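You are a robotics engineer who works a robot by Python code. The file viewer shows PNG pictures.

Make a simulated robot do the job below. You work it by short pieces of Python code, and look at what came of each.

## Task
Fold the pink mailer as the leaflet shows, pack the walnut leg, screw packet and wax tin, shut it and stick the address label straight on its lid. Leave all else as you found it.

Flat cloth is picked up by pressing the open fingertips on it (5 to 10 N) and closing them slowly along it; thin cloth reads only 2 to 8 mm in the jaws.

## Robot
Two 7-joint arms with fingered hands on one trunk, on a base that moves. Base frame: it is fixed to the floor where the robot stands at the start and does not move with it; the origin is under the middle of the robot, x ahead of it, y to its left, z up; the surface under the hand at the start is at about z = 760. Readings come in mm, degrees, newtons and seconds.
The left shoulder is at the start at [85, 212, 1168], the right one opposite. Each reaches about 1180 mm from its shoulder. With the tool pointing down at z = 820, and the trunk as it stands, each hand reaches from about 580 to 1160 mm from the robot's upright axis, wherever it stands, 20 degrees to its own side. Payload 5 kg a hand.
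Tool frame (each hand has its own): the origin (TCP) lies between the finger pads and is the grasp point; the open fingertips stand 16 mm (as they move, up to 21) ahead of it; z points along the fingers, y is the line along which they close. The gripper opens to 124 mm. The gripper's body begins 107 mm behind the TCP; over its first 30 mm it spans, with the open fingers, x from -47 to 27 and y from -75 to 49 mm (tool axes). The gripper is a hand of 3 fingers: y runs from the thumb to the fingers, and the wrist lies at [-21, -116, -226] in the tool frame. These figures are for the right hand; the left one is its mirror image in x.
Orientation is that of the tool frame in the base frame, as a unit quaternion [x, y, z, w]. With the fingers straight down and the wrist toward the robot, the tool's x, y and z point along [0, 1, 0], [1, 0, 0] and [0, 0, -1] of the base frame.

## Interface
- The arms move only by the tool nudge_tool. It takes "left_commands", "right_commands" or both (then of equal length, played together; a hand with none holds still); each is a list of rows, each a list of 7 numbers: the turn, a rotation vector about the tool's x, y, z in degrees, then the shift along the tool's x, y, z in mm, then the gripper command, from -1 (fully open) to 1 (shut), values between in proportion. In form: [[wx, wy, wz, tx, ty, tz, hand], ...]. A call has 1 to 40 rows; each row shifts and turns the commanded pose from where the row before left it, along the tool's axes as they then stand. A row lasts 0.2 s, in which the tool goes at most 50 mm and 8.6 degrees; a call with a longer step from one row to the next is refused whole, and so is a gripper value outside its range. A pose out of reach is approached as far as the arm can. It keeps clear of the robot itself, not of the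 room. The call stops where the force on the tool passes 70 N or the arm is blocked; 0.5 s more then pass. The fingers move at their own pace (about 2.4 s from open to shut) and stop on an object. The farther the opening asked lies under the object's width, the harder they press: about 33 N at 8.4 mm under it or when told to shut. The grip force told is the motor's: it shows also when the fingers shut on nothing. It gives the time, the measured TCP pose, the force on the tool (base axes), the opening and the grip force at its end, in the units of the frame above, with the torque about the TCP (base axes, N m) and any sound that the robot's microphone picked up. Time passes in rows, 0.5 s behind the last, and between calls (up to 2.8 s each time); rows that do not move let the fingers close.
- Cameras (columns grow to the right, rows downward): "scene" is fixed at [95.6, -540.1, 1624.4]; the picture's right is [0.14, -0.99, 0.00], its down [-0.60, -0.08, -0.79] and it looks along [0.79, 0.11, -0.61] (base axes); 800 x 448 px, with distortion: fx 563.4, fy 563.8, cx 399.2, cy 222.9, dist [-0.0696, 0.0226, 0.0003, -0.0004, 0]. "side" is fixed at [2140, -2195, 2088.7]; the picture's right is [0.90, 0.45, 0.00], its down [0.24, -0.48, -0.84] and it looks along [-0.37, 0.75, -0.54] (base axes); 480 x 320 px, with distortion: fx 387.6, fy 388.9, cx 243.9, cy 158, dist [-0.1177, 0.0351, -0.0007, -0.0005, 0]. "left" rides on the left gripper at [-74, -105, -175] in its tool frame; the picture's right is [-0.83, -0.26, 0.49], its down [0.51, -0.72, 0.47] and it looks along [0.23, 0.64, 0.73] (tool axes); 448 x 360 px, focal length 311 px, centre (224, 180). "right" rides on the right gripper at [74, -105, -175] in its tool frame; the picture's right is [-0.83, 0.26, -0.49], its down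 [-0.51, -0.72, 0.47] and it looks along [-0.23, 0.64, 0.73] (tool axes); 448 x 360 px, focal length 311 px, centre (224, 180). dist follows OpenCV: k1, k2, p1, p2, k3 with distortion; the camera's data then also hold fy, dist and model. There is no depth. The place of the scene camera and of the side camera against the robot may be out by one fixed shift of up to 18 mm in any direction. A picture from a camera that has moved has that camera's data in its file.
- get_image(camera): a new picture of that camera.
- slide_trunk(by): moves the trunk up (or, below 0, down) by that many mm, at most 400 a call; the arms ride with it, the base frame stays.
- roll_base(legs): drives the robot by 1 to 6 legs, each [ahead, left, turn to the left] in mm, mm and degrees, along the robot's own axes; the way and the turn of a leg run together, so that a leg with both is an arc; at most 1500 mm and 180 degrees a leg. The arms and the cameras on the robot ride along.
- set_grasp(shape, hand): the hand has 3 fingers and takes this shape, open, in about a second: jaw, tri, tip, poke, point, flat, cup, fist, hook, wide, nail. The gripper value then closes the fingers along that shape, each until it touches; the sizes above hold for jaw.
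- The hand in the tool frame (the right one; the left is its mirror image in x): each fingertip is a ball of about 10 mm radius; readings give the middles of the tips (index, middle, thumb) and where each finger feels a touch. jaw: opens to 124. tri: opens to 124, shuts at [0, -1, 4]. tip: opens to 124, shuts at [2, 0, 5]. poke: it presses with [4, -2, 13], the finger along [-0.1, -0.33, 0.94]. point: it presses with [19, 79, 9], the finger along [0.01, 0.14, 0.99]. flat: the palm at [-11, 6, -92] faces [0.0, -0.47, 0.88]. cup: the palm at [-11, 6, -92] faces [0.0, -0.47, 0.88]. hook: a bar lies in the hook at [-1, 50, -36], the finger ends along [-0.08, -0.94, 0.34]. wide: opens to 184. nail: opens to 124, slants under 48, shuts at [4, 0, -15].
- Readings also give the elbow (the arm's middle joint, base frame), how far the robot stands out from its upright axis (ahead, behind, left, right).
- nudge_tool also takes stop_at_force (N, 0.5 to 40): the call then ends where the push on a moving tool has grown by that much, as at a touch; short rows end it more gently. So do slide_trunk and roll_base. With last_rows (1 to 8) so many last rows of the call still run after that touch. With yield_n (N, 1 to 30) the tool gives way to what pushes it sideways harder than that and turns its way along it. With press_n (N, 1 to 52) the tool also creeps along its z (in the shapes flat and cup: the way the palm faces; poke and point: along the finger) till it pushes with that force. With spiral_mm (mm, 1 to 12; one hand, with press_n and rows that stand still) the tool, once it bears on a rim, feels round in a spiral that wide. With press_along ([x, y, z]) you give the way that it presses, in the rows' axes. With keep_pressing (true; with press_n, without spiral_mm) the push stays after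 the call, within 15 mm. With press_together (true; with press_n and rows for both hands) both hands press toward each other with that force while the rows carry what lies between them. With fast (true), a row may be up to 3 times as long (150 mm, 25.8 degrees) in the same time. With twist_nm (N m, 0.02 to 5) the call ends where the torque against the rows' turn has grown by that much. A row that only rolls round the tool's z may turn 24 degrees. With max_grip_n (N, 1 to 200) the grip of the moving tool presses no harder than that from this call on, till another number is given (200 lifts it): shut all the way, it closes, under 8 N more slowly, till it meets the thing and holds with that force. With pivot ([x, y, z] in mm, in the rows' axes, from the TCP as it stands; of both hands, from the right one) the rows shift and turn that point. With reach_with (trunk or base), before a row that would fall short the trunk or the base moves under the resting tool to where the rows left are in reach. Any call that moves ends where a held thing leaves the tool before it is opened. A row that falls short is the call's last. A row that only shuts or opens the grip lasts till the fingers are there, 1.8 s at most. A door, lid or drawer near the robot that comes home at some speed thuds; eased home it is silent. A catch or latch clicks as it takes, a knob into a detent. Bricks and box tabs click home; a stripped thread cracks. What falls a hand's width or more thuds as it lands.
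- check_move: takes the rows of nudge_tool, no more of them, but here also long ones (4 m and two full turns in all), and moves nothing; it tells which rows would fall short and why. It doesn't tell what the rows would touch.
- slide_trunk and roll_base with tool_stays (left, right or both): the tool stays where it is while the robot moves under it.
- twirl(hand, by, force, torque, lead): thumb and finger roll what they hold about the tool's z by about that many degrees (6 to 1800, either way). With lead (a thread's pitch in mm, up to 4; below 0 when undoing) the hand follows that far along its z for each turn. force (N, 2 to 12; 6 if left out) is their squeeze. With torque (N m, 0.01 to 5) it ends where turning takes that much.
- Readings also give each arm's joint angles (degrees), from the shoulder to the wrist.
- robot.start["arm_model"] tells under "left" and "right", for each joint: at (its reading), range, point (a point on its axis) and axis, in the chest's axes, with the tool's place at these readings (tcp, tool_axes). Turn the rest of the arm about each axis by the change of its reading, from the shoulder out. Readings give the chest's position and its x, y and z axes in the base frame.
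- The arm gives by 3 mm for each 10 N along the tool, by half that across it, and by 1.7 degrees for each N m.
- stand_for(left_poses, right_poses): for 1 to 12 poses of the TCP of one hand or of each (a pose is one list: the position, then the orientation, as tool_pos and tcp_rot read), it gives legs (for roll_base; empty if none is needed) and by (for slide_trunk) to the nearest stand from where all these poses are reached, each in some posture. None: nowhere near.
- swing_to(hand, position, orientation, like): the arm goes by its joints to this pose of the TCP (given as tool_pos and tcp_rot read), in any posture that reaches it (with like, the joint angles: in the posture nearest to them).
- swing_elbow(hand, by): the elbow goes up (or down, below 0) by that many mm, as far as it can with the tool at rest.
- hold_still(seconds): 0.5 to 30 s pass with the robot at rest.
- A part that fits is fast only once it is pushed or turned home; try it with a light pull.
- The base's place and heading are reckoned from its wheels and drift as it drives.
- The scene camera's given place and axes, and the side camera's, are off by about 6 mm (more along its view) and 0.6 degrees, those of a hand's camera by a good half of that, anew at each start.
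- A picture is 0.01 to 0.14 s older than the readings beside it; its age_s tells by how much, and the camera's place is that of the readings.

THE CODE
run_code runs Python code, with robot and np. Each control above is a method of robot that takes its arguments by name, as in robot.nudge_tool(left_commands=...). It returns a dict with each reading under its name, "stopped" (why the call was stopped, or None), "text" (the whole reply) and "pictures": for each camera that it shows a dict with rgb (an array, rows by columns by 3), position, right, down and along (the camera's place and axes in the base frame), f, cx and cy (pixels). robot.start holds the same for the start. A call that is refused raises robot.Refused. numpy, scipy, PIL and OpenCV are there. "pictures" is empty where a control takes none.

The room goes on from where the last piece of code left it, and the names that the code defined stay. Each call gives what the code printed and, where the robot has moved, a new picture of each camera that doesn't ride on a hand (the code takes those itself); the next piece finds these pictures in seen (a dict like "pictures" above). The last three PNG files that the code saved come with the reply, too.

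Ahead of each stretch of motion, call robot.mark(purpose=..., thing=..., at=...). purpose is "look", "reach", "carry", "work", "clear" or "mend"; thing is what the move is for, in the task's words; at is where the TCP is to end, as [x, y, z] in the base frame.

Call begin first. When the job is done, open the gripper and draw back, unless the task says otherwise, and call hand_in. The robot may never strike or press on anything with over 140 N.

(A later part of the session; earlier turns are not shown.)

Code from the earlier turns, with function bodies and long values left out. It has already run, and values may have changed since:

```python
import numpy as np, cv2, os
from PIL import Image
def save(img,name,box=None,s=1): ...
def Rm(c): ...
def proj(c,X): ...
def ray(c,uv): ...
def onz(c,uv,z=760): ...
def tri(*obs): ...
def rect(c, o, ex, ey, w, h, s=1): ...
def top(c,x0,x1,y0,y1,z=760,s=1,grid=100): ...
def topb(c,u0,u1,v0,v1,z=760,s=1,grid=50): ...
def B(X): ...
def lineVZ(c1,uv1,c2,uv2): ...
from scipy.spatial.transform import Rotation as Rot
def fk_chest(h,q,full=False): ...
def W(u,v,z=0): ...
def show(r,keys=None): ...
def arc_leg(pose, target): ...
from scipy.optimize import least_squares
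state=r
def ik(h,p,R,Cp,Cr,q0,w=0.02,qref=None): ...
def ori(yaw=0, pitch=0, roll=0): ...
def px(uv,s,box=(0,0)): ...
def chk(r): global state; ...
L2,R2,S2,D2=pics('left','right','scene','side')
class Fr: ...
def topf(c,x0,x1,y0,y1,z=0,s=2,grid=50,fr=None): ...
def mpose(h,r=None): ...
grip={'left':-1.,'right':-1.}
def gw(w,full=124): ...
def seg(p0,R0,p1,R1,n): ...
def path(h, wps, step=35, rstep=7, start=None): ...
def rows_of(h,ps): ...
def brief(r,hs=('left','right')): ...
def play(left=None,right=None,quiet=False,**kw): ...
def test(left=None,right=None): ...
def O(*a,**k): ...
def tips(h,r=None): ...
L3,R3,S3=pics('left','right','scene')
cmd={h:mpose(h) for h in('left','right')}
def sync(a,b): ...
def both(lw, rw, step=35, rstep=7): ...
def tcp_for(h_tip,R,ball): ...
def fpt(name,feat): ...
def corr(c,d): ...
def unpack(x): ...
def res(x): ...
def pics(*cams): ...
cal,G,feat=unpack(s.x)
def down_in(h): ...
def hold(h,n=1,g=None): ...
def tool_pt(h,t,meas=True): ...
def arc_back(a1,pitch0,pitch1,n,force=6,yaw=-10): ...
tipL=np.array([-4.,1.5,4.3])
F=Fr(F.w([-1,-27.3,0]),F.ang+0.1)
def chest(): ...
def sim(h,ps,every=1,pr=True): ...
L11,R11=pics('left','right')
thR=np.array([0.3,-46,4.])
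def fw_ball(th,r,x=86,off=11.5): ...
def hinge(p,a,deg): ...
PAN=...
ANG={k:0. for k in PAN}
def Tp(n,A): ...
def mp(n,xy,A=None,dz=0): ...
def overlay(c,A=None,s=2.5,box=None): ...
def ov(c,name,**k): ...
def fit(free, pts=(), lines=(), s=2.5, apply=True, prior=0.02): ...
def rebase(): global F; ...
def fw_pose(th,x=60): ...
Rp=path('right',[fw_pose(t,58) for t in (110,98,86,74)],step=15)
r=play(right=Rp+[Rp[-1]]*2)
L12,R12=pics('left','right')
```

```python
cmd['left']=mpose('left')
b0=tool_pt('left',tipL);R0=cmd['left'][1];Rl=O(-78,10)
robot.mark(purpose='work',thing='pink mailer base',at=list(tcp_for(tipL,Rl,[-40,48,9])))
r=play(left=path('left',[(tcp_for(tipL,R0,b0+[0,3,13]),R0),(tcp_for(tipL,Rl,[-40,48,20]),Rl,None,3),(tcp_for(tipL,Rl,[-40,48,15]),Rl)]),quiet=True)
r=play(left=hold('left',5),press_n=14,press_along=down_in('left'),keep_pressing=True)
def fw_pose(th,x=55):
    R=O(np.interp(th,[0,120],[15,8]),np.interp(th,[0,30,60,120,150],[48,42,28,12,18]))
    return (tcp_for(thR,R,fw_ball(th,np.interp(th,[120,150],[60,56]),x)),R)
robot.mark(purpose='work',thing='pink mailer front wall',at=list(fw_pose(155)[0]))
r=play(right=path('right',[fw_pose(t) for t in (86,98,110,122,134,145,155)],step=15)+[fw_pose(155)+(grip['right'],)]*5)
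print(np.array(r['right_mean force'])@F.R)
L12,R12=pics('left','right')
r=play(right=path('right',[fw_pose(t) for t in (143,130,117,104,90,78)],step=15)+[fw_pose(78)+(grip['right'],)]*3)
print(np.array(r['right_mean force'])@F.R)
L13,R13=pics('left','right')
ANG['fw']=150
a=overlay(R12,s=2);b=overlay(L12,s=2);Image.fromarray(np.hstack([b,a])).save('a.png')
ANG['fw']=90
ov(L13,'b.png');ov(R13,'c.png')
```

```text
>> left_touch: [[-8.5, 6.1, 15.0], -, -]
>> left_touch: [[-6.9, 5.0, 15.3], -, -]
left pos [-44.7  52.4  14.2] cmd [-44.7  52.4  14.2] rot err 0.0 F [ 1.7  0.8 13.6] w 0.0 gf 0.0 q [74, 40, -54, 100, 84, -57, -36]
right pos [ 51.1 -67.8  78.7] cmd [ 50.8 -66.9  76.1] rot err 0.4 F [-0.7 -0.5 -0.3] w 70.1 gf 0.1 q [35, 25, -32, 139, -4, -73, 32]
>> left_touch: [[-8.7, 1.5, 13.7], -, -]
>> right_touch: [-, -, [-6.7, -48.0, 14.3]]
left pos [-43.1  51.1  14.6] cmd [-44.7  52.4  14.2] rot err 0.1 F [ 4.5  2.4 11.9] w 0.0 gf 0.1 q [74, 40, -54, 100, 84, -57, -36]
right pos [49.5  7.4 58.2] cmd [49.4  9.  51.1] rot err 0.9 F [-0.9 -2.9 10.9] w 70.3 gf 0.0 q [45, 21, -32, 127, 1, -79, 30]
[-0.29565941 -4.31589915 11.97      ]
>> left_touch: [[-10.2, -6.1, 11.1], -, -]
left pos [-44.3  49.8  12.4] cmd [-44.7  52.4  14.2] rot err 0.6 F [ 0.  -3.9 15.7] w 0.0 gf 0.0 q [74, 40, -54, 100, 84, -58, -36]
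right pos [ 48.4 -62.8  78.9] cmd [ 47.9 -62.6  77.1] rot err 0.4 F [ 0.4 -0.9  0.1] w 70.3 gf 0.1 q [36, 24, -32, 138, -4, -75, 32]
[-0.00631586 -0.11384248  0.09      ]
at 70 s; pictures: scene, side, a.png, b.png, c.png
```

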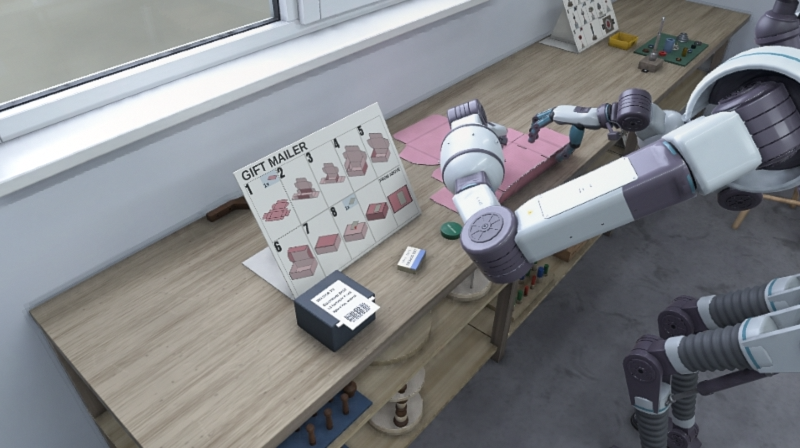

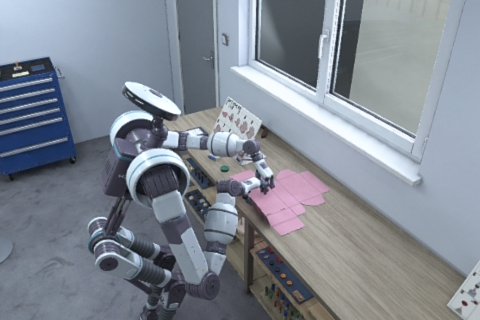

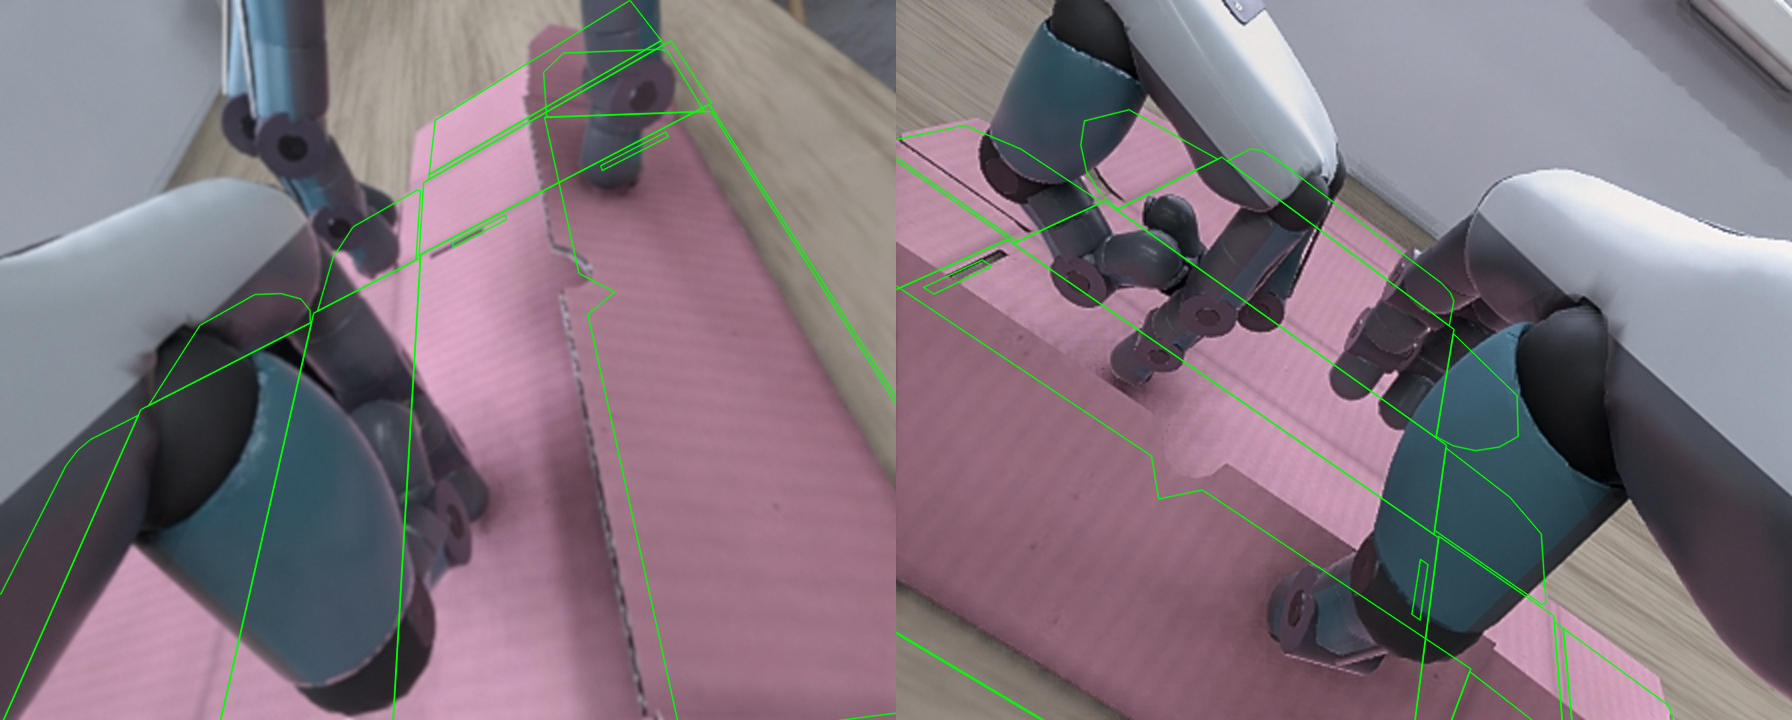

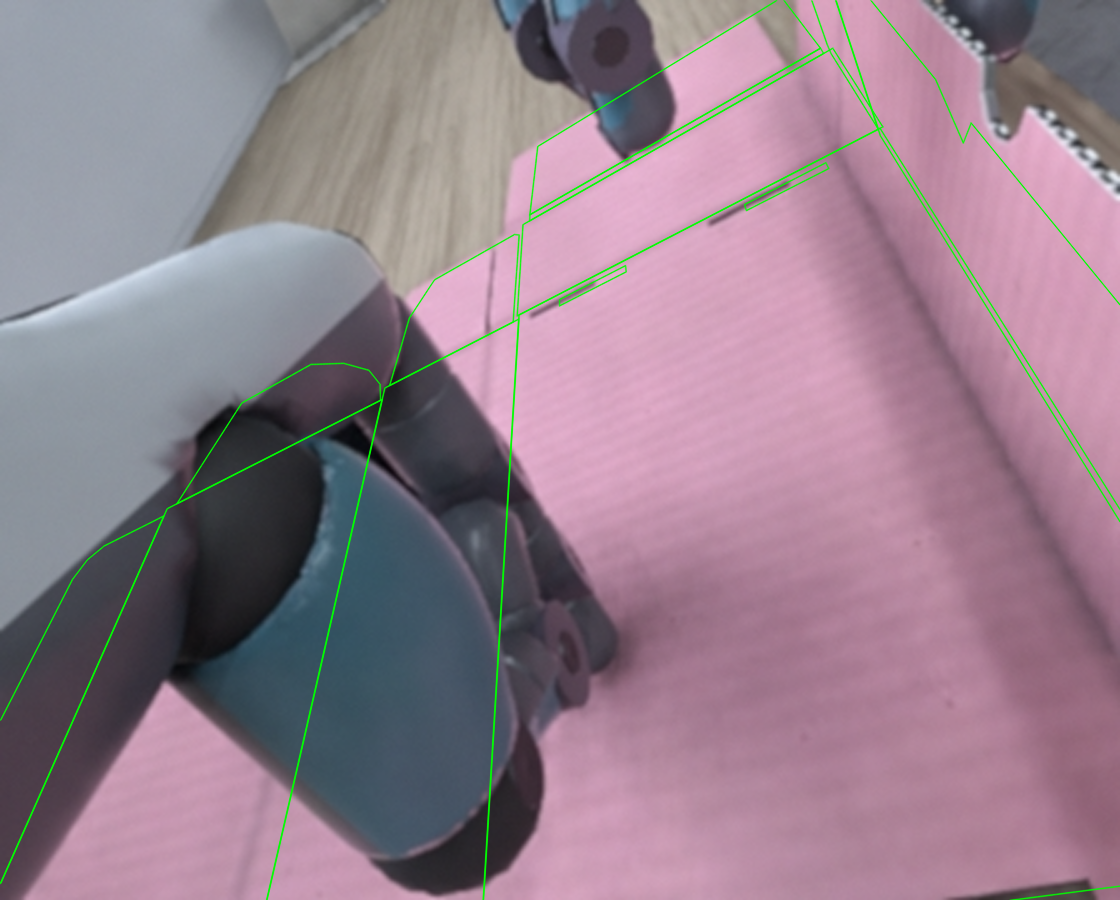

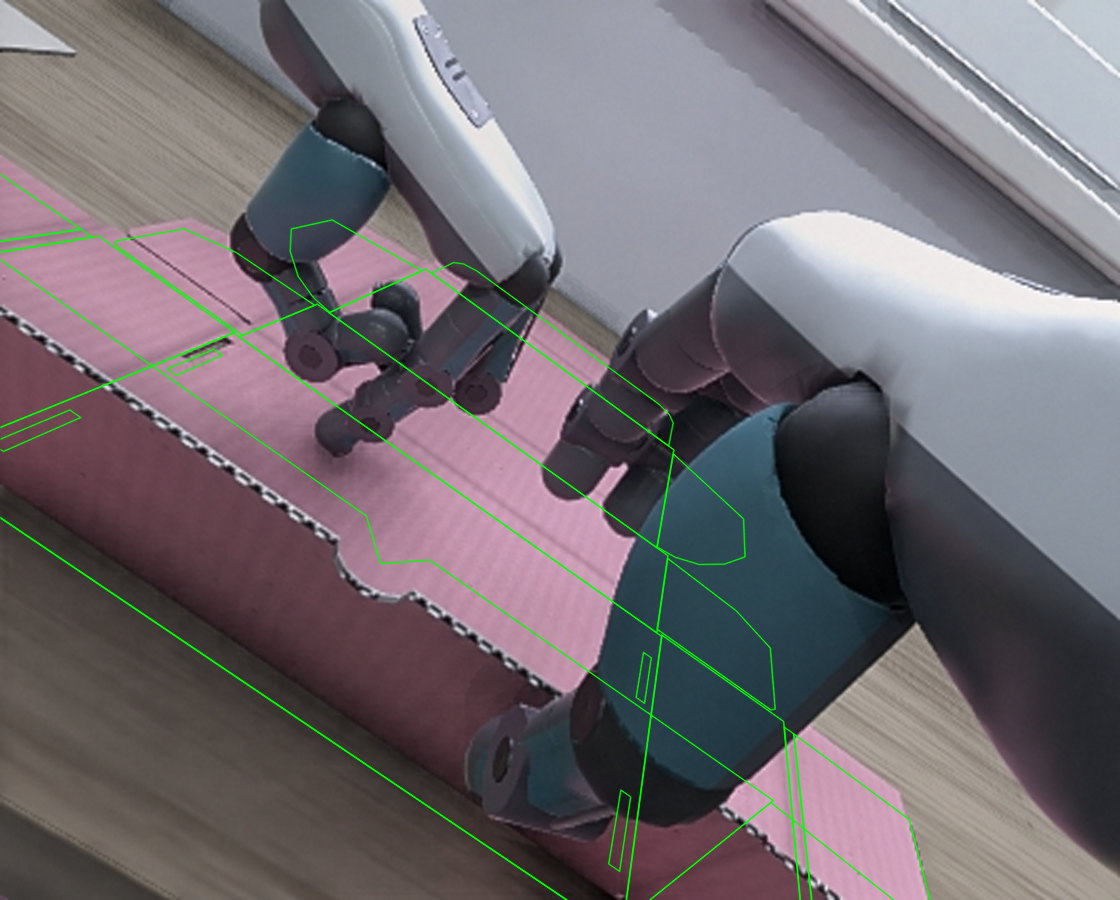

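```python
ANG['fw']=140
fit(['x','y','yaw','fw'],[(L12,'base',(119.7,58),(431,256)),(L12,'base',(119.7,26),(482,229)),(L12,'fw',(10,-154),(553,250)),(L12,'fw',(-10,-154),(561,291)),(L12,'fw',(123,-154),(525,96)),(R12,'base',(-119.7,58),(1005-896,254)),(R12,'base',(-119.7,26),(950-896,277)),(R12,'fw',(-10,-154),(1156-896,414)),(R12,'fw',(10,-154),(1228-896,465))],s=2)
a=overlay(R12,s=2);b=overlay(L12,s=2);Image.fromarray(np.hstack([b,a])).save('a.png')
ANG['fw']=70
fit(['x','y','yaw','fw'],[(L13,'base',(119.7,58),(531,315)),(L13,'base',(119.7,26),(594,284)),(L13,'base',(119.7,-26),(709,223)),(L13,'base',(119.7,-58),(788,184)),(L13,'fw',(10,-154),(985,60)),(L13,'fw',(-10,-154),(1030,110)),(R13,'base',(-119.7,58),(231,341)),(R13,'fw',(-10,-154),(337,540)),(R13,'fw',(10,-154),(413,592))])
ov(L13,'b.png');ov(R13,'c.png')
print(state['text'])
```

```text
{'x': -0.9, 'y': 12.7, 'yaw': 0.1, 'fw': 137.1} res [ 0.5 -0.1  0.7  0.2 -0.  -0.1 -0.2 -0.3 -0.4  0.  -0.4 -1.1  0.2  0.2
  6.9  4.8 -3.1 -3.2]
{'x': -0.3, 'y': 13.3, 'yaw': 0.5, 'fw': 72.2} res [-0.2  1.2  0.3  0.3  0.5  0.8  0.4  0.1  0.9  2.4 -0.3 -0.8  0.4  1.2
  3.4  1.4 -0.5 -1.2]
time: 69.5
left_tool_pos: [1488.0, -625.2, 774.4]
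left_tcp_rot: [0.832, 0.549, 0.04, 0.072]
left_ft_force: [-2.2, -3.2, 15.7]
left_mean force: [-1.86, -3.46, 14.22]
left_still pressing with: 14
left_ft_torque: [-0.18, 0.17, 0.01]
left_gripper_width: 0.0
left_grip_force: 0.0
left_shape: poke
left_fingertips: [[-6.5, -8.3, -0.5], [12.8, -3.8, -57.0], [-7.3, -4.0, -50.1]]
left_touch: [[-10.2, -6.1, 11.1], -, -]
left_joint angles: [74.4, 40.5, -54.2, 99.6, 83.5, -57.7, -35.8]
left_elbow: [927.9, -627.6, 943.8]
right_tool_pos: [1500.1, -770.5, 840.9]
right_tcp_rot: [0.205, 0.957, 0.2, 0.041]
right_ft_force: [-0.2, -1.0, 0.1]
right_mean force: [-0.07, -0.09, 0.09]
right_ft_torque: [-0.01, 0.0, -0.02]
right_gripper_width: 70.3
right_grip_force: 0.1
right_shape: jaw
right_fingertips: [[9.3, 44.6, 5.5], [-16.6, 44.9, 4.7], [0.4, -45.2, 4.8]]
right_joint angles: [36.3, 24.2, -32.0, 138.1, -3.8, -75.1, 31.5]
right_elbow: [1515.8, -1326.2, 765.6]
right joints allow a turn about the tool's z of: [110.0, -300.0]
trunk travel left (down, up): [-397.0, 167.0]
robot x, y, heading: [1109.8, -1213.2, 52.9]
stands out: [753.0, 273.0, 596.0, 480.0]
chest position: [1144.4, -1167.8, 1212.4]
chest axes: [[0.5212, 0.6931, -0.498], [-0.7992, 0.6011, 0.0002], [0.2995, 0.3979, 0.8672]]
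stops so far: 1
at 70 s; pictures: a.png, b.png, c.png
```

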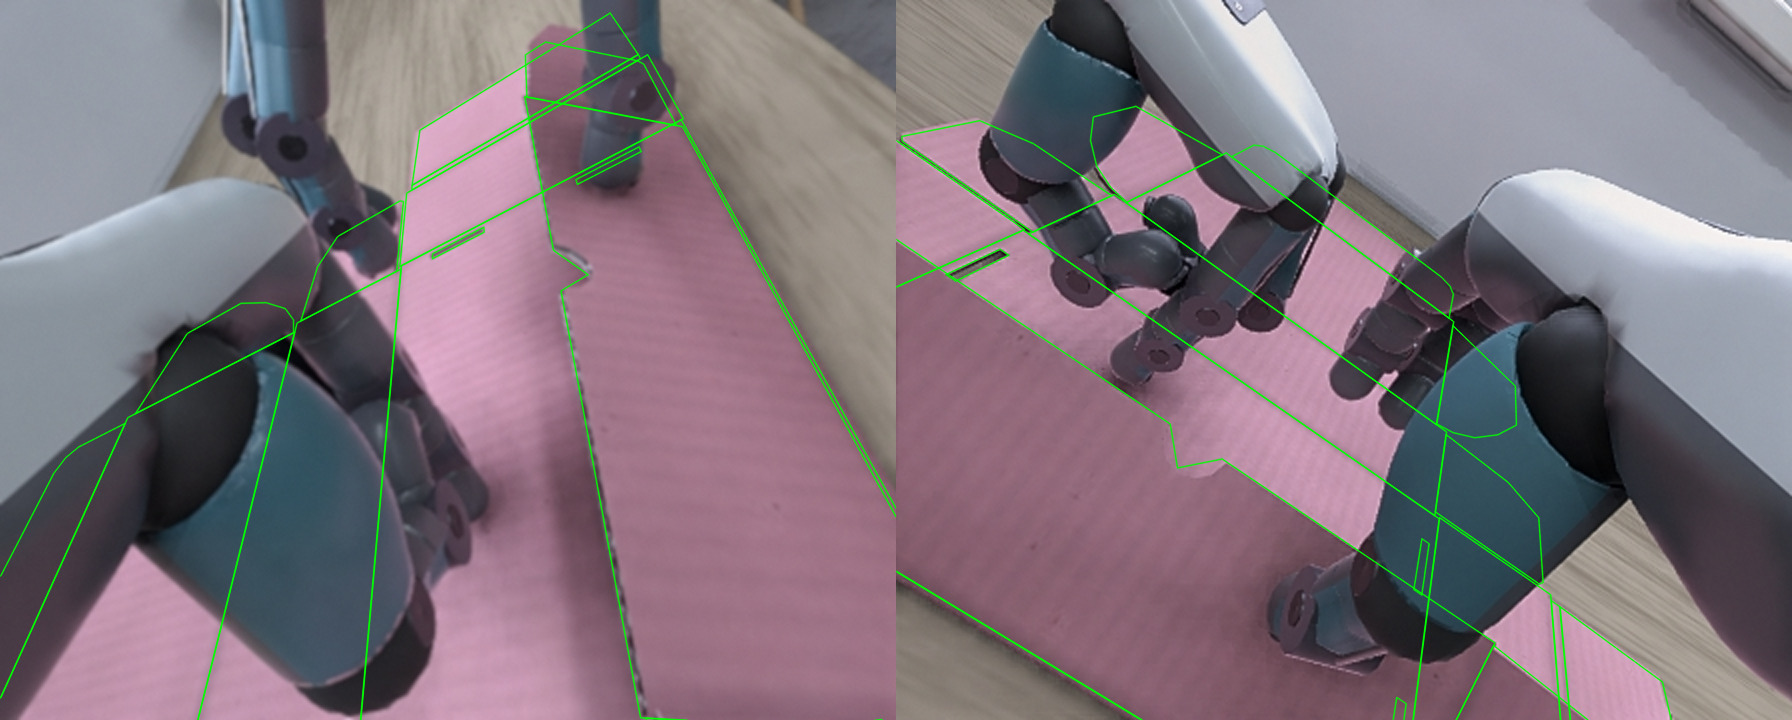

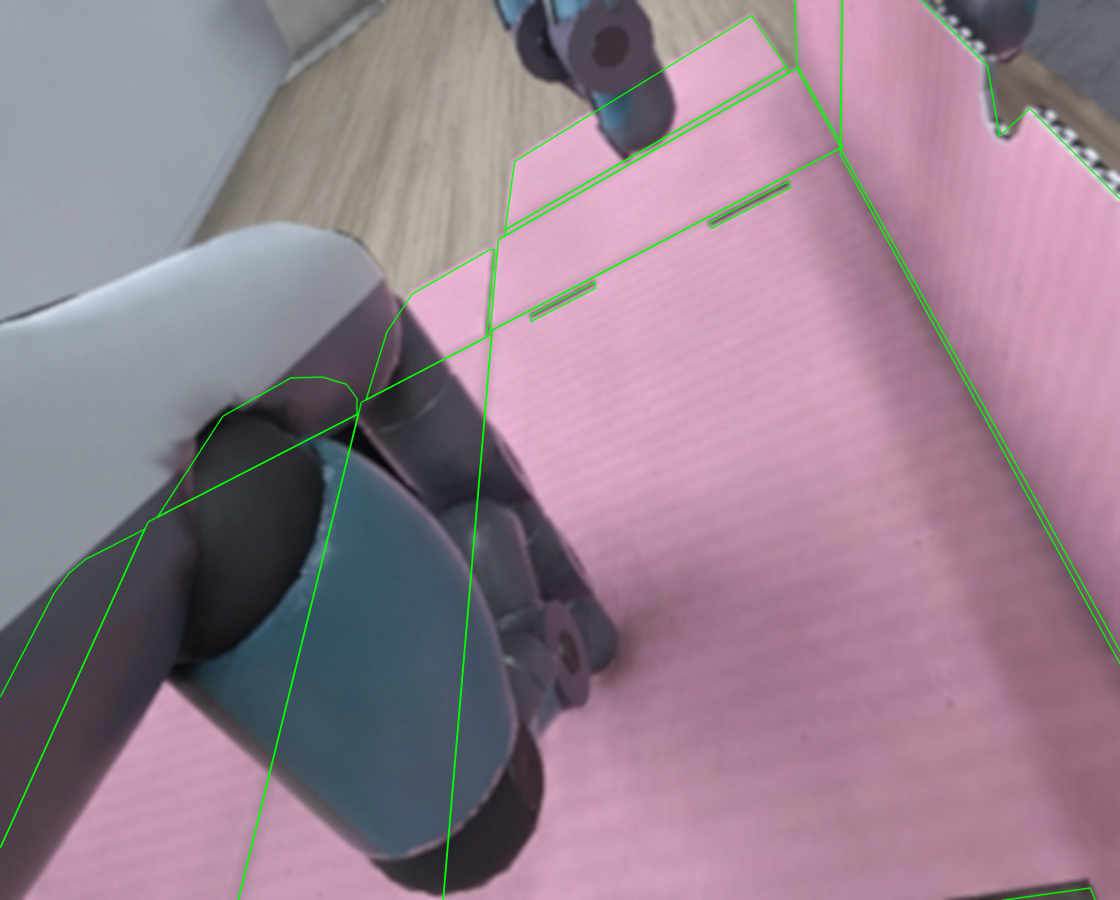

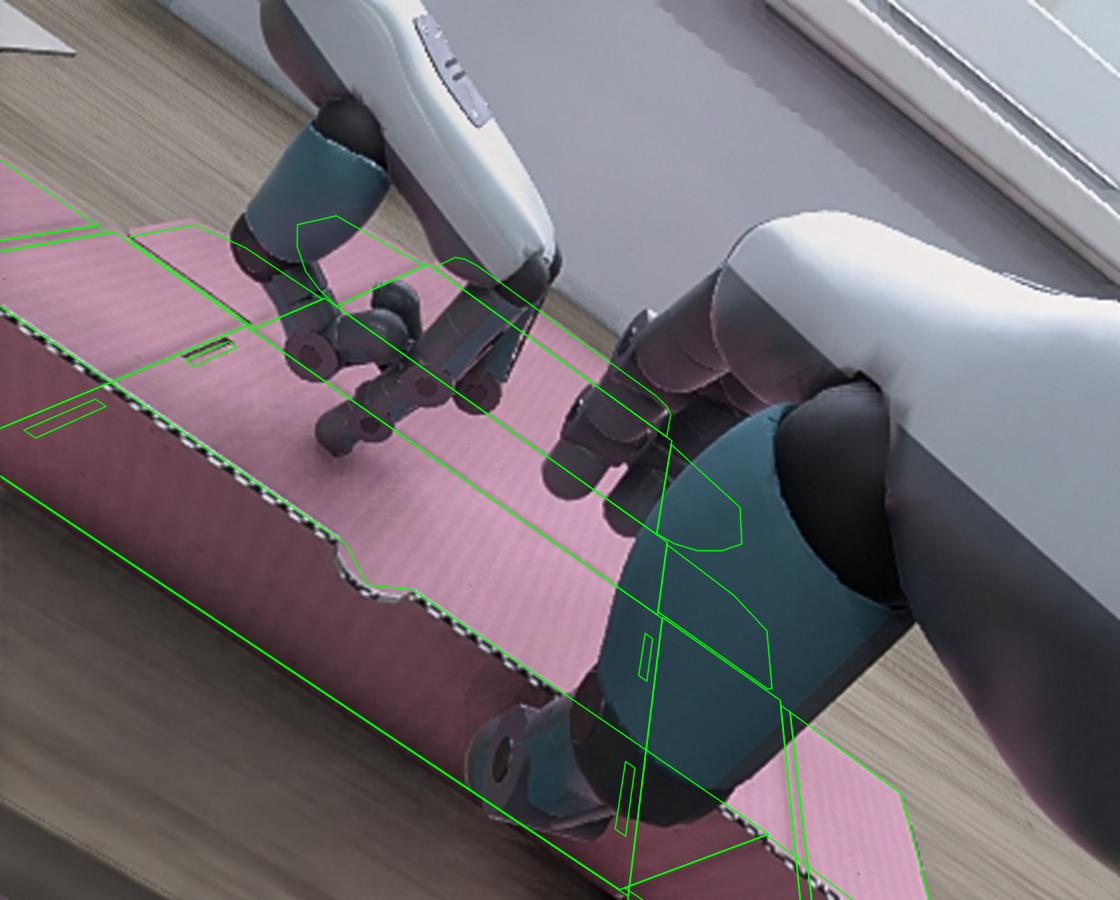

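```python
rebase()
# left hand (poke) as seen in R11; its pose then
pL=np.array([1467.1,-648.7,775.2])+np.array([-2.7,-1.6,1.3]);RL=Rot.from_quat([0.768,0.634,0.057,0.071]).as_matrix()
def on_tool(c,uv,p,R,x=0,s=2.5):
    v=ray(c,px(uv,s))[0]@R;o=(c['position']-p)@R;return (o+v*(x-o[0])/v[0]).round()
for n,uv,x in [('tip',(350,413),-4),('DIP',(377,388),-14),('PIP',(422,340),-16),('MCP',(497,248),-10),('midPIP',(450,362),2),('thMCP',(278,232),-10),('thIP',(322,322),-18),('thtip',(383,300),-9),('thbase',(368,130),-15),('thmid',(330,180),-10),('back1',(512,215),-5),('back2',(455,120),0),('back3',(405,40),0),('heel',(280,75),0),('flangeL',(245,10),20),('flangeR',(388,5),20),('palm',(400,195),-5)]:
    print(n,on_tool(R11,uv,pL,RL,x))
print(S3['rgb'].shape)
pR=np.array([1678.5,-853.6,928.5]);RR=Rot.from_quat([0.317,0.948,0.005,0.001]).as_matrix()
pts={n:on_tool(S3,np.array(uv)+np.array([400,0])*4,pR,RR,0,4) for n,uv in [('itip',(622,345)),('iDIP',(625,325)),('iPIP',(638,295)),('MCP',(682,238)),('thtip',(795,410)),('thIP',(790,378)),('thMCP',(785,320)),('thbase',(772,235)),('wrist',(938,135)),('wristtop',(965,22)),('back',(760,185))]}
print(pts)
save(R11,'a.png',(80,0,240,190),6)
```

```text
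tip [-4. -2.  2.]
DIP [-14.   5. -15.]
PIP [-16.  16. -44.]
MCP [-10.  35. -99.]
midPIP [  2.  37. -39.]
thMCP [-10. -59. -65.]
thIP [-18. -29. -35.]
thtip [ -9.  -7. -55.]
thbase [ -15.  -39. -122.]
thmid [-10. -47. -96.]
back1 [  -5.   38. -118.]
back2 [   0.   -4. -147.]
back3 [   0.  -37. -169.]
heel [   0.  -80. -129.]
flangeL [  20. -104. -152.]
flangeR [  20.  -48. -185.]
palm [  -5.  -16. -103.]
(448, 800, 3)
{'itip': array([ 0., 85., -0.]), 'iDIP': array([  0.,  85., -16.]), 'iPIP': array([  0.,  79., -42.]), 'MCP': array([  0.,  53., -94.]), 'thtip': array([  0., -61.,   1.]), 'thIP': array([  0., -52., -20.]), 'thMCP': array([  0., -38., -60.]), 'thbase': array([   0.,  -15., -116.]), 'wrist': array([   0., -114., -213.]), 'wristtop': array([   0., -113., -286.]), 'back': array([   0.,    1., -147.])}
at 70 s; pictures: a.png
```

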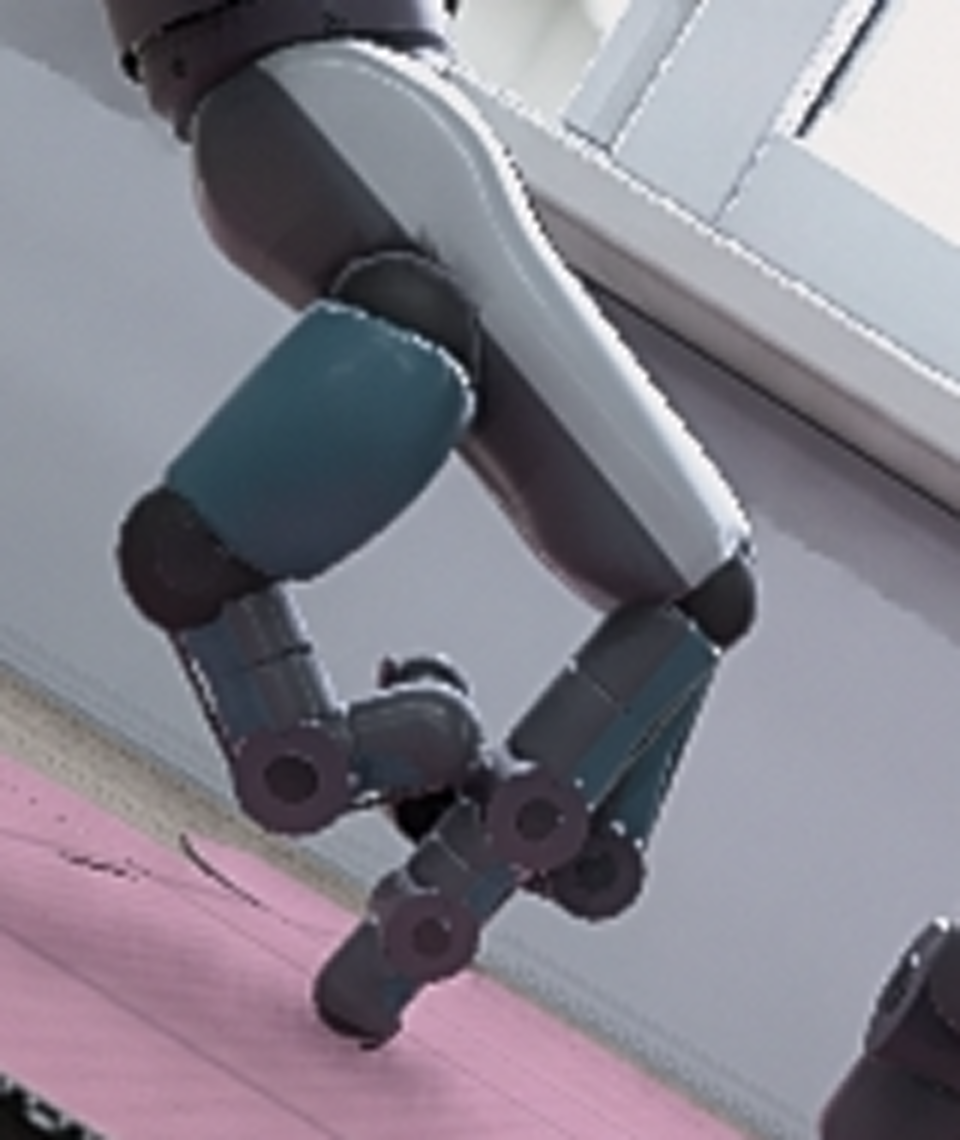

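```python
shape={'left':'poke','right':'jaw'}
def two(a,b,l1,l2,sgn):
    a=np.array(a,float);b=np.array(b,float);d=np.linalg.norm(b-a);u=(b-a)/d
    if d>=l1+l2: return a+u*d*l1/(l1+l2)
    x=(l1*l1-l2*l2+d*d)/(2*d);hh=np.sqrt(max(l1*l1-x*x,0));return a+u*x+sgn*hh*np.array([u[1],-u[0]])
def caps(sh,g):
    C=[('palm',(10,33,-106),(-8,-50,-148),17),('palm',(-20,33,-106),(-30,-50,-148),17),('heel',(-21,-58,-150),(-21,-116,-226),33),('wrist',(-40,-110,-231),(-2,-122,-221),56),('cam',(74,-105,-175),(74,-108,-180),18),('cam',(70,-105,-178),(0,-83,-182),8)]
    def ch(n,pts,rs): 
        for a,b,r_ in zip(pts[:-1],pts[1:],rs): C.append((n,a,b,r_))
    if sh=='poke':
        ch('index',[(8,38,-99),(5,20,-44),(4,9,-16),(4,2,4)],[12,11,10]);ch('middle',[(-16,38,-99),(-14,40,-40),(-14,12,-38),(-13,-4,-57)],[12,11,10])
        ch('thumb',[(8,-35,-112),(6,-55,-68),(8,-28,-36),(9,-4,-50)],[19,13,11])
    else:
        h=(1-g)/2*124/2+10
        pip=two((38,-99),(h+1,-15),58,30,1)
        for n,x in(('index',9),('middle',-16)): ch(n,[(x,38,-99),(x,pip[0],pip[1]),(x,h+1,-15),(x,h,5)],[12,11.5,10])
        mc=two((-30,-116),(-h-2,-22),58,42,-1)
        ch('thumb',[(6,-31,-112),(3,mc[0],mc[1]),(0,-h-2,-22),(0,-h,4)],[19,13,11])
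    return C
def spheres(h,p,R,g,sh=None):
    out=[];sx=1 if h=='right' else -1
    for n,a,b,r_ in caps(sh or shape[h],g):
        a=np.array(a,float);b=np.array(b,float)
        for t in np.linspace(0,1,max(2,int(np.linalg.norm(b-a)/7)+1)):
            out.append((n,F.l(p+R@((a+(b-a)*t)*[sx,1,1])),r_))
    return [o[0] for o in out],np.array([o[1] for o in out]),np.array([o[2] for o in out])
def dpoly(X,n,A):
    T=Tp(n,A);Y=(X-T[:3,3])@T[:3,:3];poly=np.array(PAN[n][3],np.float32)
    d=np.array([max(0,-cv2.pointPolygonTest(poly,(float(a),float(b)),True)) for a,b in Y[:,:2]])
    return np.hypot(d,Y[:,2]+1)-1
def clear(h,p,R,g,A=None,lim=8,sh=None,other=None):
    A=A or ANG;nm,X,rr=spheres(h,p,R,g,sh);res={}
    def upd(k,d):
        for part in set(nm):
            v=min(d[i] for i in range(len(nm)) if nm[i]==part)
            if v<lim: res[part+'/'+k]=int(round(v))
    for n in PAN: upd(n,dpoly(X,n,A)-rr)
    upd('table',X[:,2]+2-rr)
    if other is not None:
        _,X2,r2=spheres(*other);upd('hand',(np.linalg.norm(X[:,None]-X2[None],axis=2)-r2[None]).min(1)-rr-10)
    return res
def Rax(a,deg): return Rot.from_rotvec(np.array(a,float)*np.radians(deg)).as_matrix()
def book(gam,el,sx=1,yaw=0):
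    # fingers point toward +X*sx, el below horizontal; y ahead, turned down by gam
    return F.R@Rax((0,0,1),yaw)@Rax((0,sx,0),el)@Rax((1,0,0),-gam)@ori(0,0,90*sx)
print('leaflet corner',F.l(onz(corr(L2,cal['left']),px([(692,682),(583,458)],2.5),761)).round(),'wall',F.l(onz(corr(R2,cal['right']),px([(400,5),(735,232)],2.5),760)).round(), 'robot',F.l([1109.8,-1213.2,762]).round(),F.ang)
F0=F;F=Fr(F0.w([190,40,0]),F0.ang)
def bw_pose(th,w=70,x=-108):
    a=np.radians(th);gam=np.interp(th,[25,90,135],[62,5,-15]);el=np.interp(th,[25,90,135],[10,28,32]);R=book(gam,el)
    r_=np.interp(th,[25,90,135],[58,60,56]);h=w/2+10
    c=np.array([x,79+r_*np.cos(a)+11*np.sin(a),-1+r_*np.sin(a)-11*np.cos(a)])
    # the nearer of the two finger tips touches
    tp=[np.array([-9,h,5.]),np.array([16,h,5.])];nrm=F.R@np.array([0,-np.sin(a),np.cos(a)])
    mid=(tp[0]+tp[1])/2;ex=max((R@(t-mid))@nrm for t in tp)
    return (F.w(c)-R@mid-nrm*ex,R,gw(w))
Rpress=O(35,22);ppress=tcp_for(np.array([0,0,5.]),Rpress,[0,-15,11])
for th in(25,45,70,90,110,122,135):
    A=dict(ANG);A['bw']=th;p,R,g=bw_pose(th)
    print(th,clear('left',p,R,g,A,sh='jaw',other=('right',ppress,Rpress,1.)),'| R',clear('right',ppress,Rpress,1.,A))
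q=np.array([74,40,-54,100,60,-58,100.]);Cp,Cr=chest()
for th in(25,45,70,90,110,135):
    p,R,g=bw_pose(th);q,ep,er=ik('left',p,R,Cp,Cr,q);pts=F0.l(Cp+fk_chest('left',q,True)[2]@Cr.T);print(th,q.round(),round(ep,1),pts[3].round(),pts[5].round())
F2=F;F=F0
```

```text
leaflet corner [[-349.   41.   -1.]
 [-355.  232.   -1.]] wall [[ 51. 474.  -2.]
 [390. 485.  -2.]] robot [ -27. -662.    0.] -34.15747353713857
25 {'index/bw': -3, 'middle/bw': -1, 'index/lid': 1, 'index/eBL': -6, 'middle/eBL': -11, 'index/wL': 0, 'middle/table': -3} | R {'index/base': 5, 'middle/base': 5, 'thumb/base': -3, 'index/table': 7, 'middle/table': 7, 'thumb/table': -1}
45 {'index/bw': -4, 'middle/bw': -2, 'index/lid': 0, 'index/eBL': -4, 'middle/eBL': -12, 'index/wL': -2} | R {'index/base': 5, 'middle/base': 5, 'thumb/base': -3, 'index/table': 7, 'middle/table': 7, 'thumb/table': -1}
70 {'index/bw': -1, 'middle/bw': -1, 'index/lid': 1, 'index/eBL': -1, 'middle/eBL': -6, 'index/wL': -1} | R {'index/base': 5, 'middle/base': 5, 'thumb/base': -3, 'index/table': 7, 'middle/table': 7, 'thumb/table': -1}
90 {'index/bw': 2, 'middle/bw': 0, 'index/lid': 2, 'index/eBL': 3, 'middle/eBL': -1, 'index/wL': 2, 'palm/wL': 7} | R {'index/base': 5, 'middle/base': 5, 'thumb/base': -3, 'index/table': 7, 'middle/table': 7, 'thumb/table': -1}
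110 {'index/bw': 6, 'middle/bw': 0, 'index/lid': 8, 'middle/eBL': 2} | R {'index/base': 5, 'middle/base': 5, 'thumb/base': -3, 'index/table': 7, 'middle/table': 7, 'thumb/table': -1}
122 {'index/bw': 8, 'middle/bw': 0, 'middle/eBL': 3} | R {'index/base': 5, 'middle/base': 5, 'thumb/base': -3, 'middle/lid': -3, 'palm/lid': -8, 'index/table': 7, 'middle/table': 7, 'thumb/table': -1}
135 {'middle/bw': 0, 'middle/eBL': 3, 'thumb/wL': 3} | R {'index/base': 5, 'middle/base': 5, 'thumb/base': -3, 'heel/lid': -6, 'index/lid': -13, 'middle/lid': -12, 'palm/lid': -17, 'heel/tuck': -4, 'wrist/tuck': -14, 'heel/wR': 7, 'index/table': 7, 'middle/table': 7, 'thumb/table': -1}
25 [ 73.  27. -49.  87.  70. -55. 113.] 0.0 [-408. -249.  137.] [-122.   85.  185.]
45 [ 71.  29. -51.  94.  57. -49. 109.] 0.0 [-429. -265.  133.] [-113.   41.  191.]
70 [ 69.  33. -54. 101.  44. -41. 100.] 0.0 [-453. -285.  130.] [-114.   -5.  181.]
90 [ 68.  36. -57. 104.  37. -32.  91.] 0.0 [-476. -297.  136.] [-123.  -31.  164.]
110 [ 68.  38. -59. 106.  35. -26.  86.] 0.0 [-491. -307.  139.] [-132.  -47.  148.]
135 [ 68.  40. -63. 106.  32. -18.  79.] 0.0 [-507. -313.  147.] [-145.  -60.  122.]
at 70 s; pictures: none, as the robot has not moved
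```

```python
cmd['left']=mpose('left')
a=np.radians(72);Rpin=O(0,18);ppin=F.w([28,-79-48*np.cos(a)-0.5,-1+48*np.sin(a)])
robot.mark(purpose='reach',thing='pink mailer front wall',at=list(ppin))
Lp,Rp=both([(cmd['left'][0]+[0,0,35],cmd['left'][1]),(F.w([-110,60,130]),O(-75,20))],[(F.w([45,-92,70]),O(6,20),gw(40)),(ppin,Rpin,gw(25))],step=30)
test(Lp,Rp)
r=play(Lp,Rp)
r=chk(robot.set_grasp(shape='jaw',hand='left'));shape['left']='jaw';grip['left']=-1
r=play(right=hold('right',3,1.0),max_grip_n=25)
cmd['left']=mpose('left')
print(r['right_fingertips'])
L14,R14=pics('left','right')
ov(L14,'a.png',s=2);ov(R14,'b.png',s=2)
```

```text
check(6 rows): every row is in reach
left fingertips at the last pose, as now bent (base frame): [[1436.0, -572.0, 882.0], [1427.0, -549.0, 937.0], [1423.0, -569.0, 931.0]]
right fingertips at the last pose, as now bent (base frame): [[1490.0, -733.0, 818.0], [1511.0, -747.0, 818.0], [1450.0, -809.0, 791.0]]
left pos [-111.1   60.7  121.4] cmd [-110.   60.  130.] rot err 0.8 F [-0.1 -0.2 -0.1] w 0.0 gf 0.0 q [73, 49, -44, 104, 96, -55, -40]
right pos [ 28.4 -94.8  46.3] cmd [ 28.  -94.3  44.7] rot err 0.3 F [-0.  -0.1 -1.3] w 23.6 gf 0.0 q [35, 17, -36, 136, -16, -85, 36]
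>> right_touch: [[8.2, 0.6, 4.3], [-17.7, 0.8, 5.0], [-0.2, -2.3, 2.9]]
left pos [-111.1   60.6  121.2] cmd [-110.   60.  130.] rot err 0.7 F [-0.1 -0.3  0.3] w 122.7 gf 0.1 q [73, 49, -44, 104, 96, -55, -40]
right pos [ 28.4 -94.8  46.3] cmd [ 28.  -94.3  44.7] rot err 0.4 F [-0.5 -0.1  0.4] w 0.0 gf 25.0 q [35, 17, -37, 136, -16, -85, 36]
[[8.2, 8.5, 3.9], [-17.4, 7.8, 4.8], [0.5, -9.8, 3.2]]
at 75 s; pictures: scene, side, a.png, b.png
```

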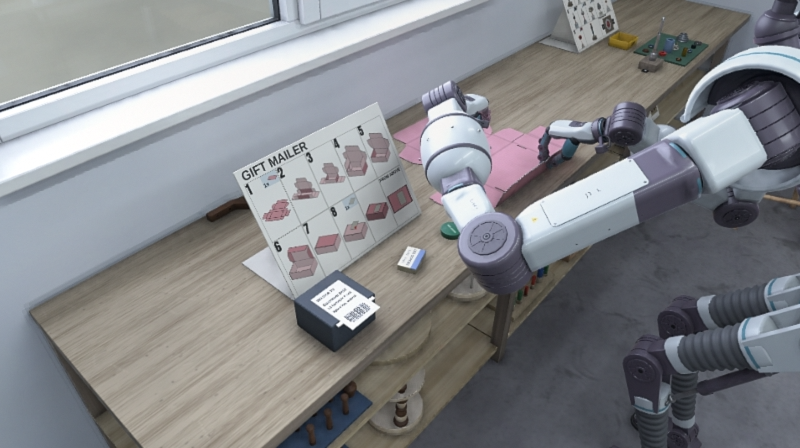

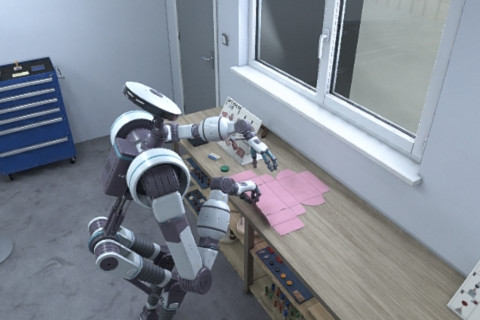

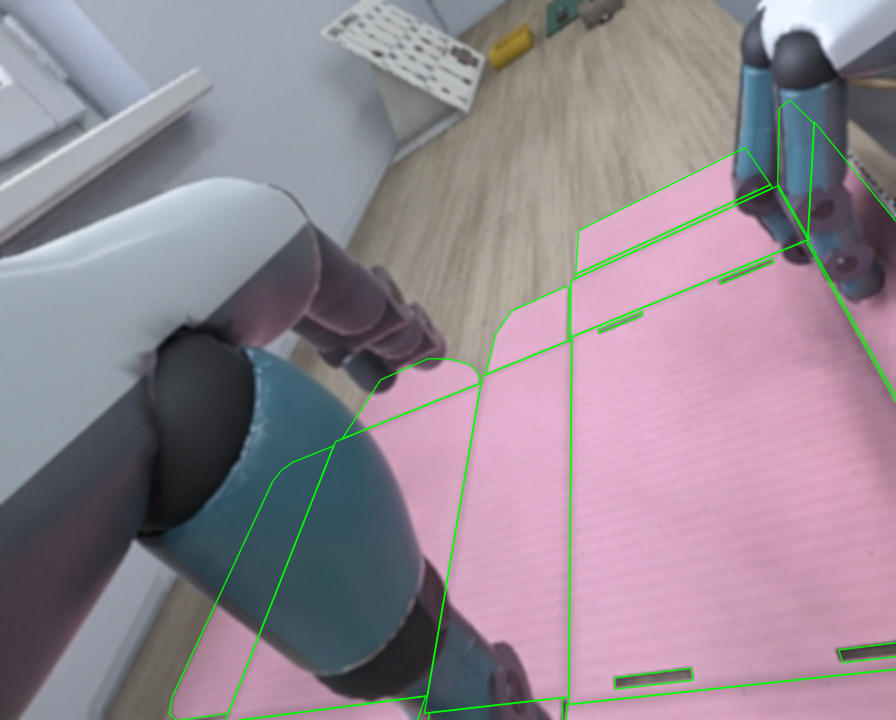

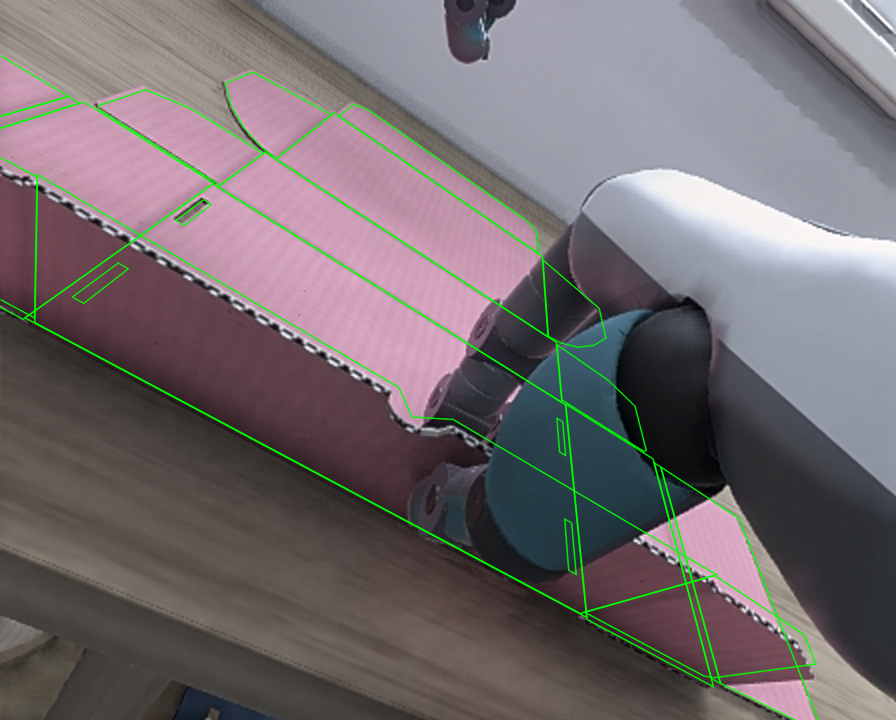

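```python
pin0=(F.l(cmd['right'][0]),F.R.T@cmd['right'][1])
def carried(pin,t,roll=0,pitch=0,yaw=0,piv=(0,-79,0)):
    Rm_=Rax((0,0,1),yaw)@Rax((0,1,0),roll)@Rax((1,0,0),pitch);piv=np.array(piv,float)
    return (F.w(piv+np.array(t,float)+Rm_@(pin[0]-piv)),F.R@Rm_@pin[1])
Rw=[carried(pin0,(25,5,12),1,3),carried(pin0,(130,28,25),4,8),carried(pin0,(190,40,50),9,12)]
Lw=[(F.w([-110,90,160]),book(-45,50),gw(70)),(F.w([-80,140,170]),book(20,32)),(F.w([-50,170,140]),book(72,12))]
Lp,Rp=both(Lw,Rw,step=30,rstep=8)
test(Lp,Rp);_=sim('left',Lp,3);_=sim('right',Rp,6)
for i in range(0,len(Lp),2):
    nm,X,rr=spheres('left',*Lp[i]);print(i,'minX',(X[:,0]-rr).min().round(),'minZ',(X[:,2]-rr).min().round(),'maxY',(X[:,1]+rr).max().round(),clear('left',*Lp[i],other=('right',)+Rp[i]))
```

```text
check(21 rows): every row is in reach
left fingertips at the last pose, as now bent (base frame): [[1567.0, -484.0, 842.0], [1553.0, -501.0, 832.0], [1558.0, -540.0, 971.0]]
right fingertips at the last pose, as now bent (base frame): [[1651.0, -847.0, 851.0], [1672.0, -861.0, 846.0], [1648.0, -864.0, 842.0]]
0 [72, 49, -43, 103, 98, -52, -35] 0.0 elbow [-566.0, -318.0, 210.0] wrist [-305.0, 32.0, 289.0]
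3 [68, 50, -40, 103, 100, -43, -18] 0.0 elbow [-572.0, -334.0, 201.0] wrist [-326.0, 27.0, 275.0]
6 [69, 51, -42, 104, 90, -37, 12] 0.0 elbow [-576.0, -334.0, 207.0] wrist [-317.0, 20.0, 273.0]
9 [70, 49, -42, 105, 73, -41, 46] 0.0 elbow [-566.0, -324.0, 203.0] wrist [-295.0, 17.0, 284.0]
12 [71, 46, -41, 106, 63, -51, 75] 0.0 elbow [-545.0, -309.0, 193.0] wrist [-270.0, 21.0, 300.0]
15 [73, 41, -40, 101, 66, -61, 92] 0.0 elbow [-519.0, -286.0, 186.0] wrist [-255.0, 49.0, 307.0]
18 [75, 37, -40, 94, 74, -69, 106] 0.0 elbow [-490.0, -265.0, 180.0] wrist [-250.0, 88.0, 299.0]
20 [76, 35, -39, 89, 80, -73, 115] 0.0 elbow [-470.0, -253.0, 176.0] wrist [-249.0, 114.0, 288.0]
0 [34, 18, -36, 136, -16, -84, 36] 0.0 elbow [318.0, -538.0, -18.0] wrist [55.0, -275.0, 224.0]
6 [32, 23, -31, 139, -12, -78, 38] 0.0 elbow [362.0, -558.0, -6.0] wrist [104.0, -279.0, 222.0]
12 [28, 31, -22, 139, -4, -68, 40] 0.0 elbow [426.0, -590.0, 23.0] wrist [180.0, -276.0, 216.0]
18 [23, 37, -13, 139, 3, -59, 43] 0.0 elbow [471.0, -620.0, 52.0] wrist [246.0, -276.0, 217.0]
20 [22, 39, -10, 138, 5, -56, 44] 0.0 elbow [483.0, -630.0, 62.0] wrist [267.0, -276.0, 218.0]
0 minX -365.0 minZ 97.0 maxY 110.0 {}
2 minX -384.0 minZ 110.0 maxY 133.0 {}
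4 minX -396.0 minZ 125.0 maxY 152.0 {}
6 minX -386.0 minZ 133.0 maxY 170.0 {}
8 minX -373.0 minZ 143.0 maxY 184.0 {}
10 minX -358.0 minZ 141.0 maxY 193.0 {}
12 minX -341.0 minZ 134.0 maxY 203.0 {}
14 minX -328.0 minZ 123.0 maxY 210.0 {}
16 minX -321.0 minZ 106.0 maxY 213.0 {}
18 minX -316.0 minZ 93.0 maxY 212.0 {}
20 minX -313.0 minZ 81.0 maxY 226.0 {}
at 75 s; pictures: scene, side
```

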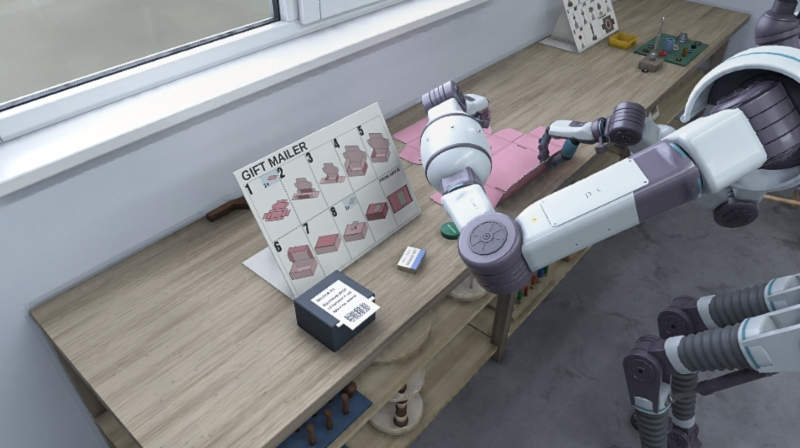

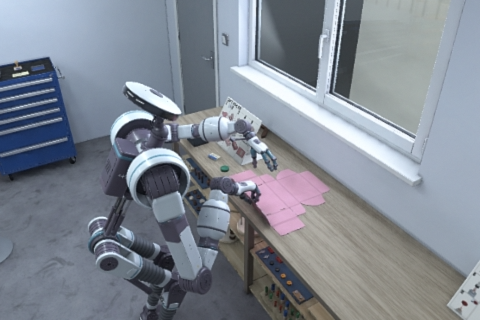

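```python
robot.mark(purpose='carry',thing='pink mailer',at=list(Rp[-1][0]))
r=play(Lp,Rp+[Rp[-1]]*2)
print(r['right_ft_torque'],r.get('right_mean force'))
L15,R15,S15=pics('left','right','scene')
save(L15,'a.png',None,2.5);save(R15,'b.png',None,2.5);save(S15,'c.png',(400,60,680,240),4)
```

```text
>> right_touch: [[7.9, 0.8, 3.6], [-15.4, 0.6, 4.5], [0.0, -2.0, 4.3]]
left pos [-51.4 170.3 141.8] cmd [-50. 170. 140.] rot err 0.3 F [0.2 0.3 0.4] w 68.3 gf 0.1 q [77, 36, -41, 89, 81, -72, 115]
right pos [224.  -64.7  87.9] cmd [224.  -63.3  85.6] rot err 0.2 F [-0.2 -0.6 -0.4] w 0.0 gf 24.4 q [22, 40, -10, 138, 5, -56, 45]
[-0.07, -0.07, 0.02] [0.21, 0.45, -0.35]
at 79 s; pictures: scene, side, a.png, b.png, c.png
```

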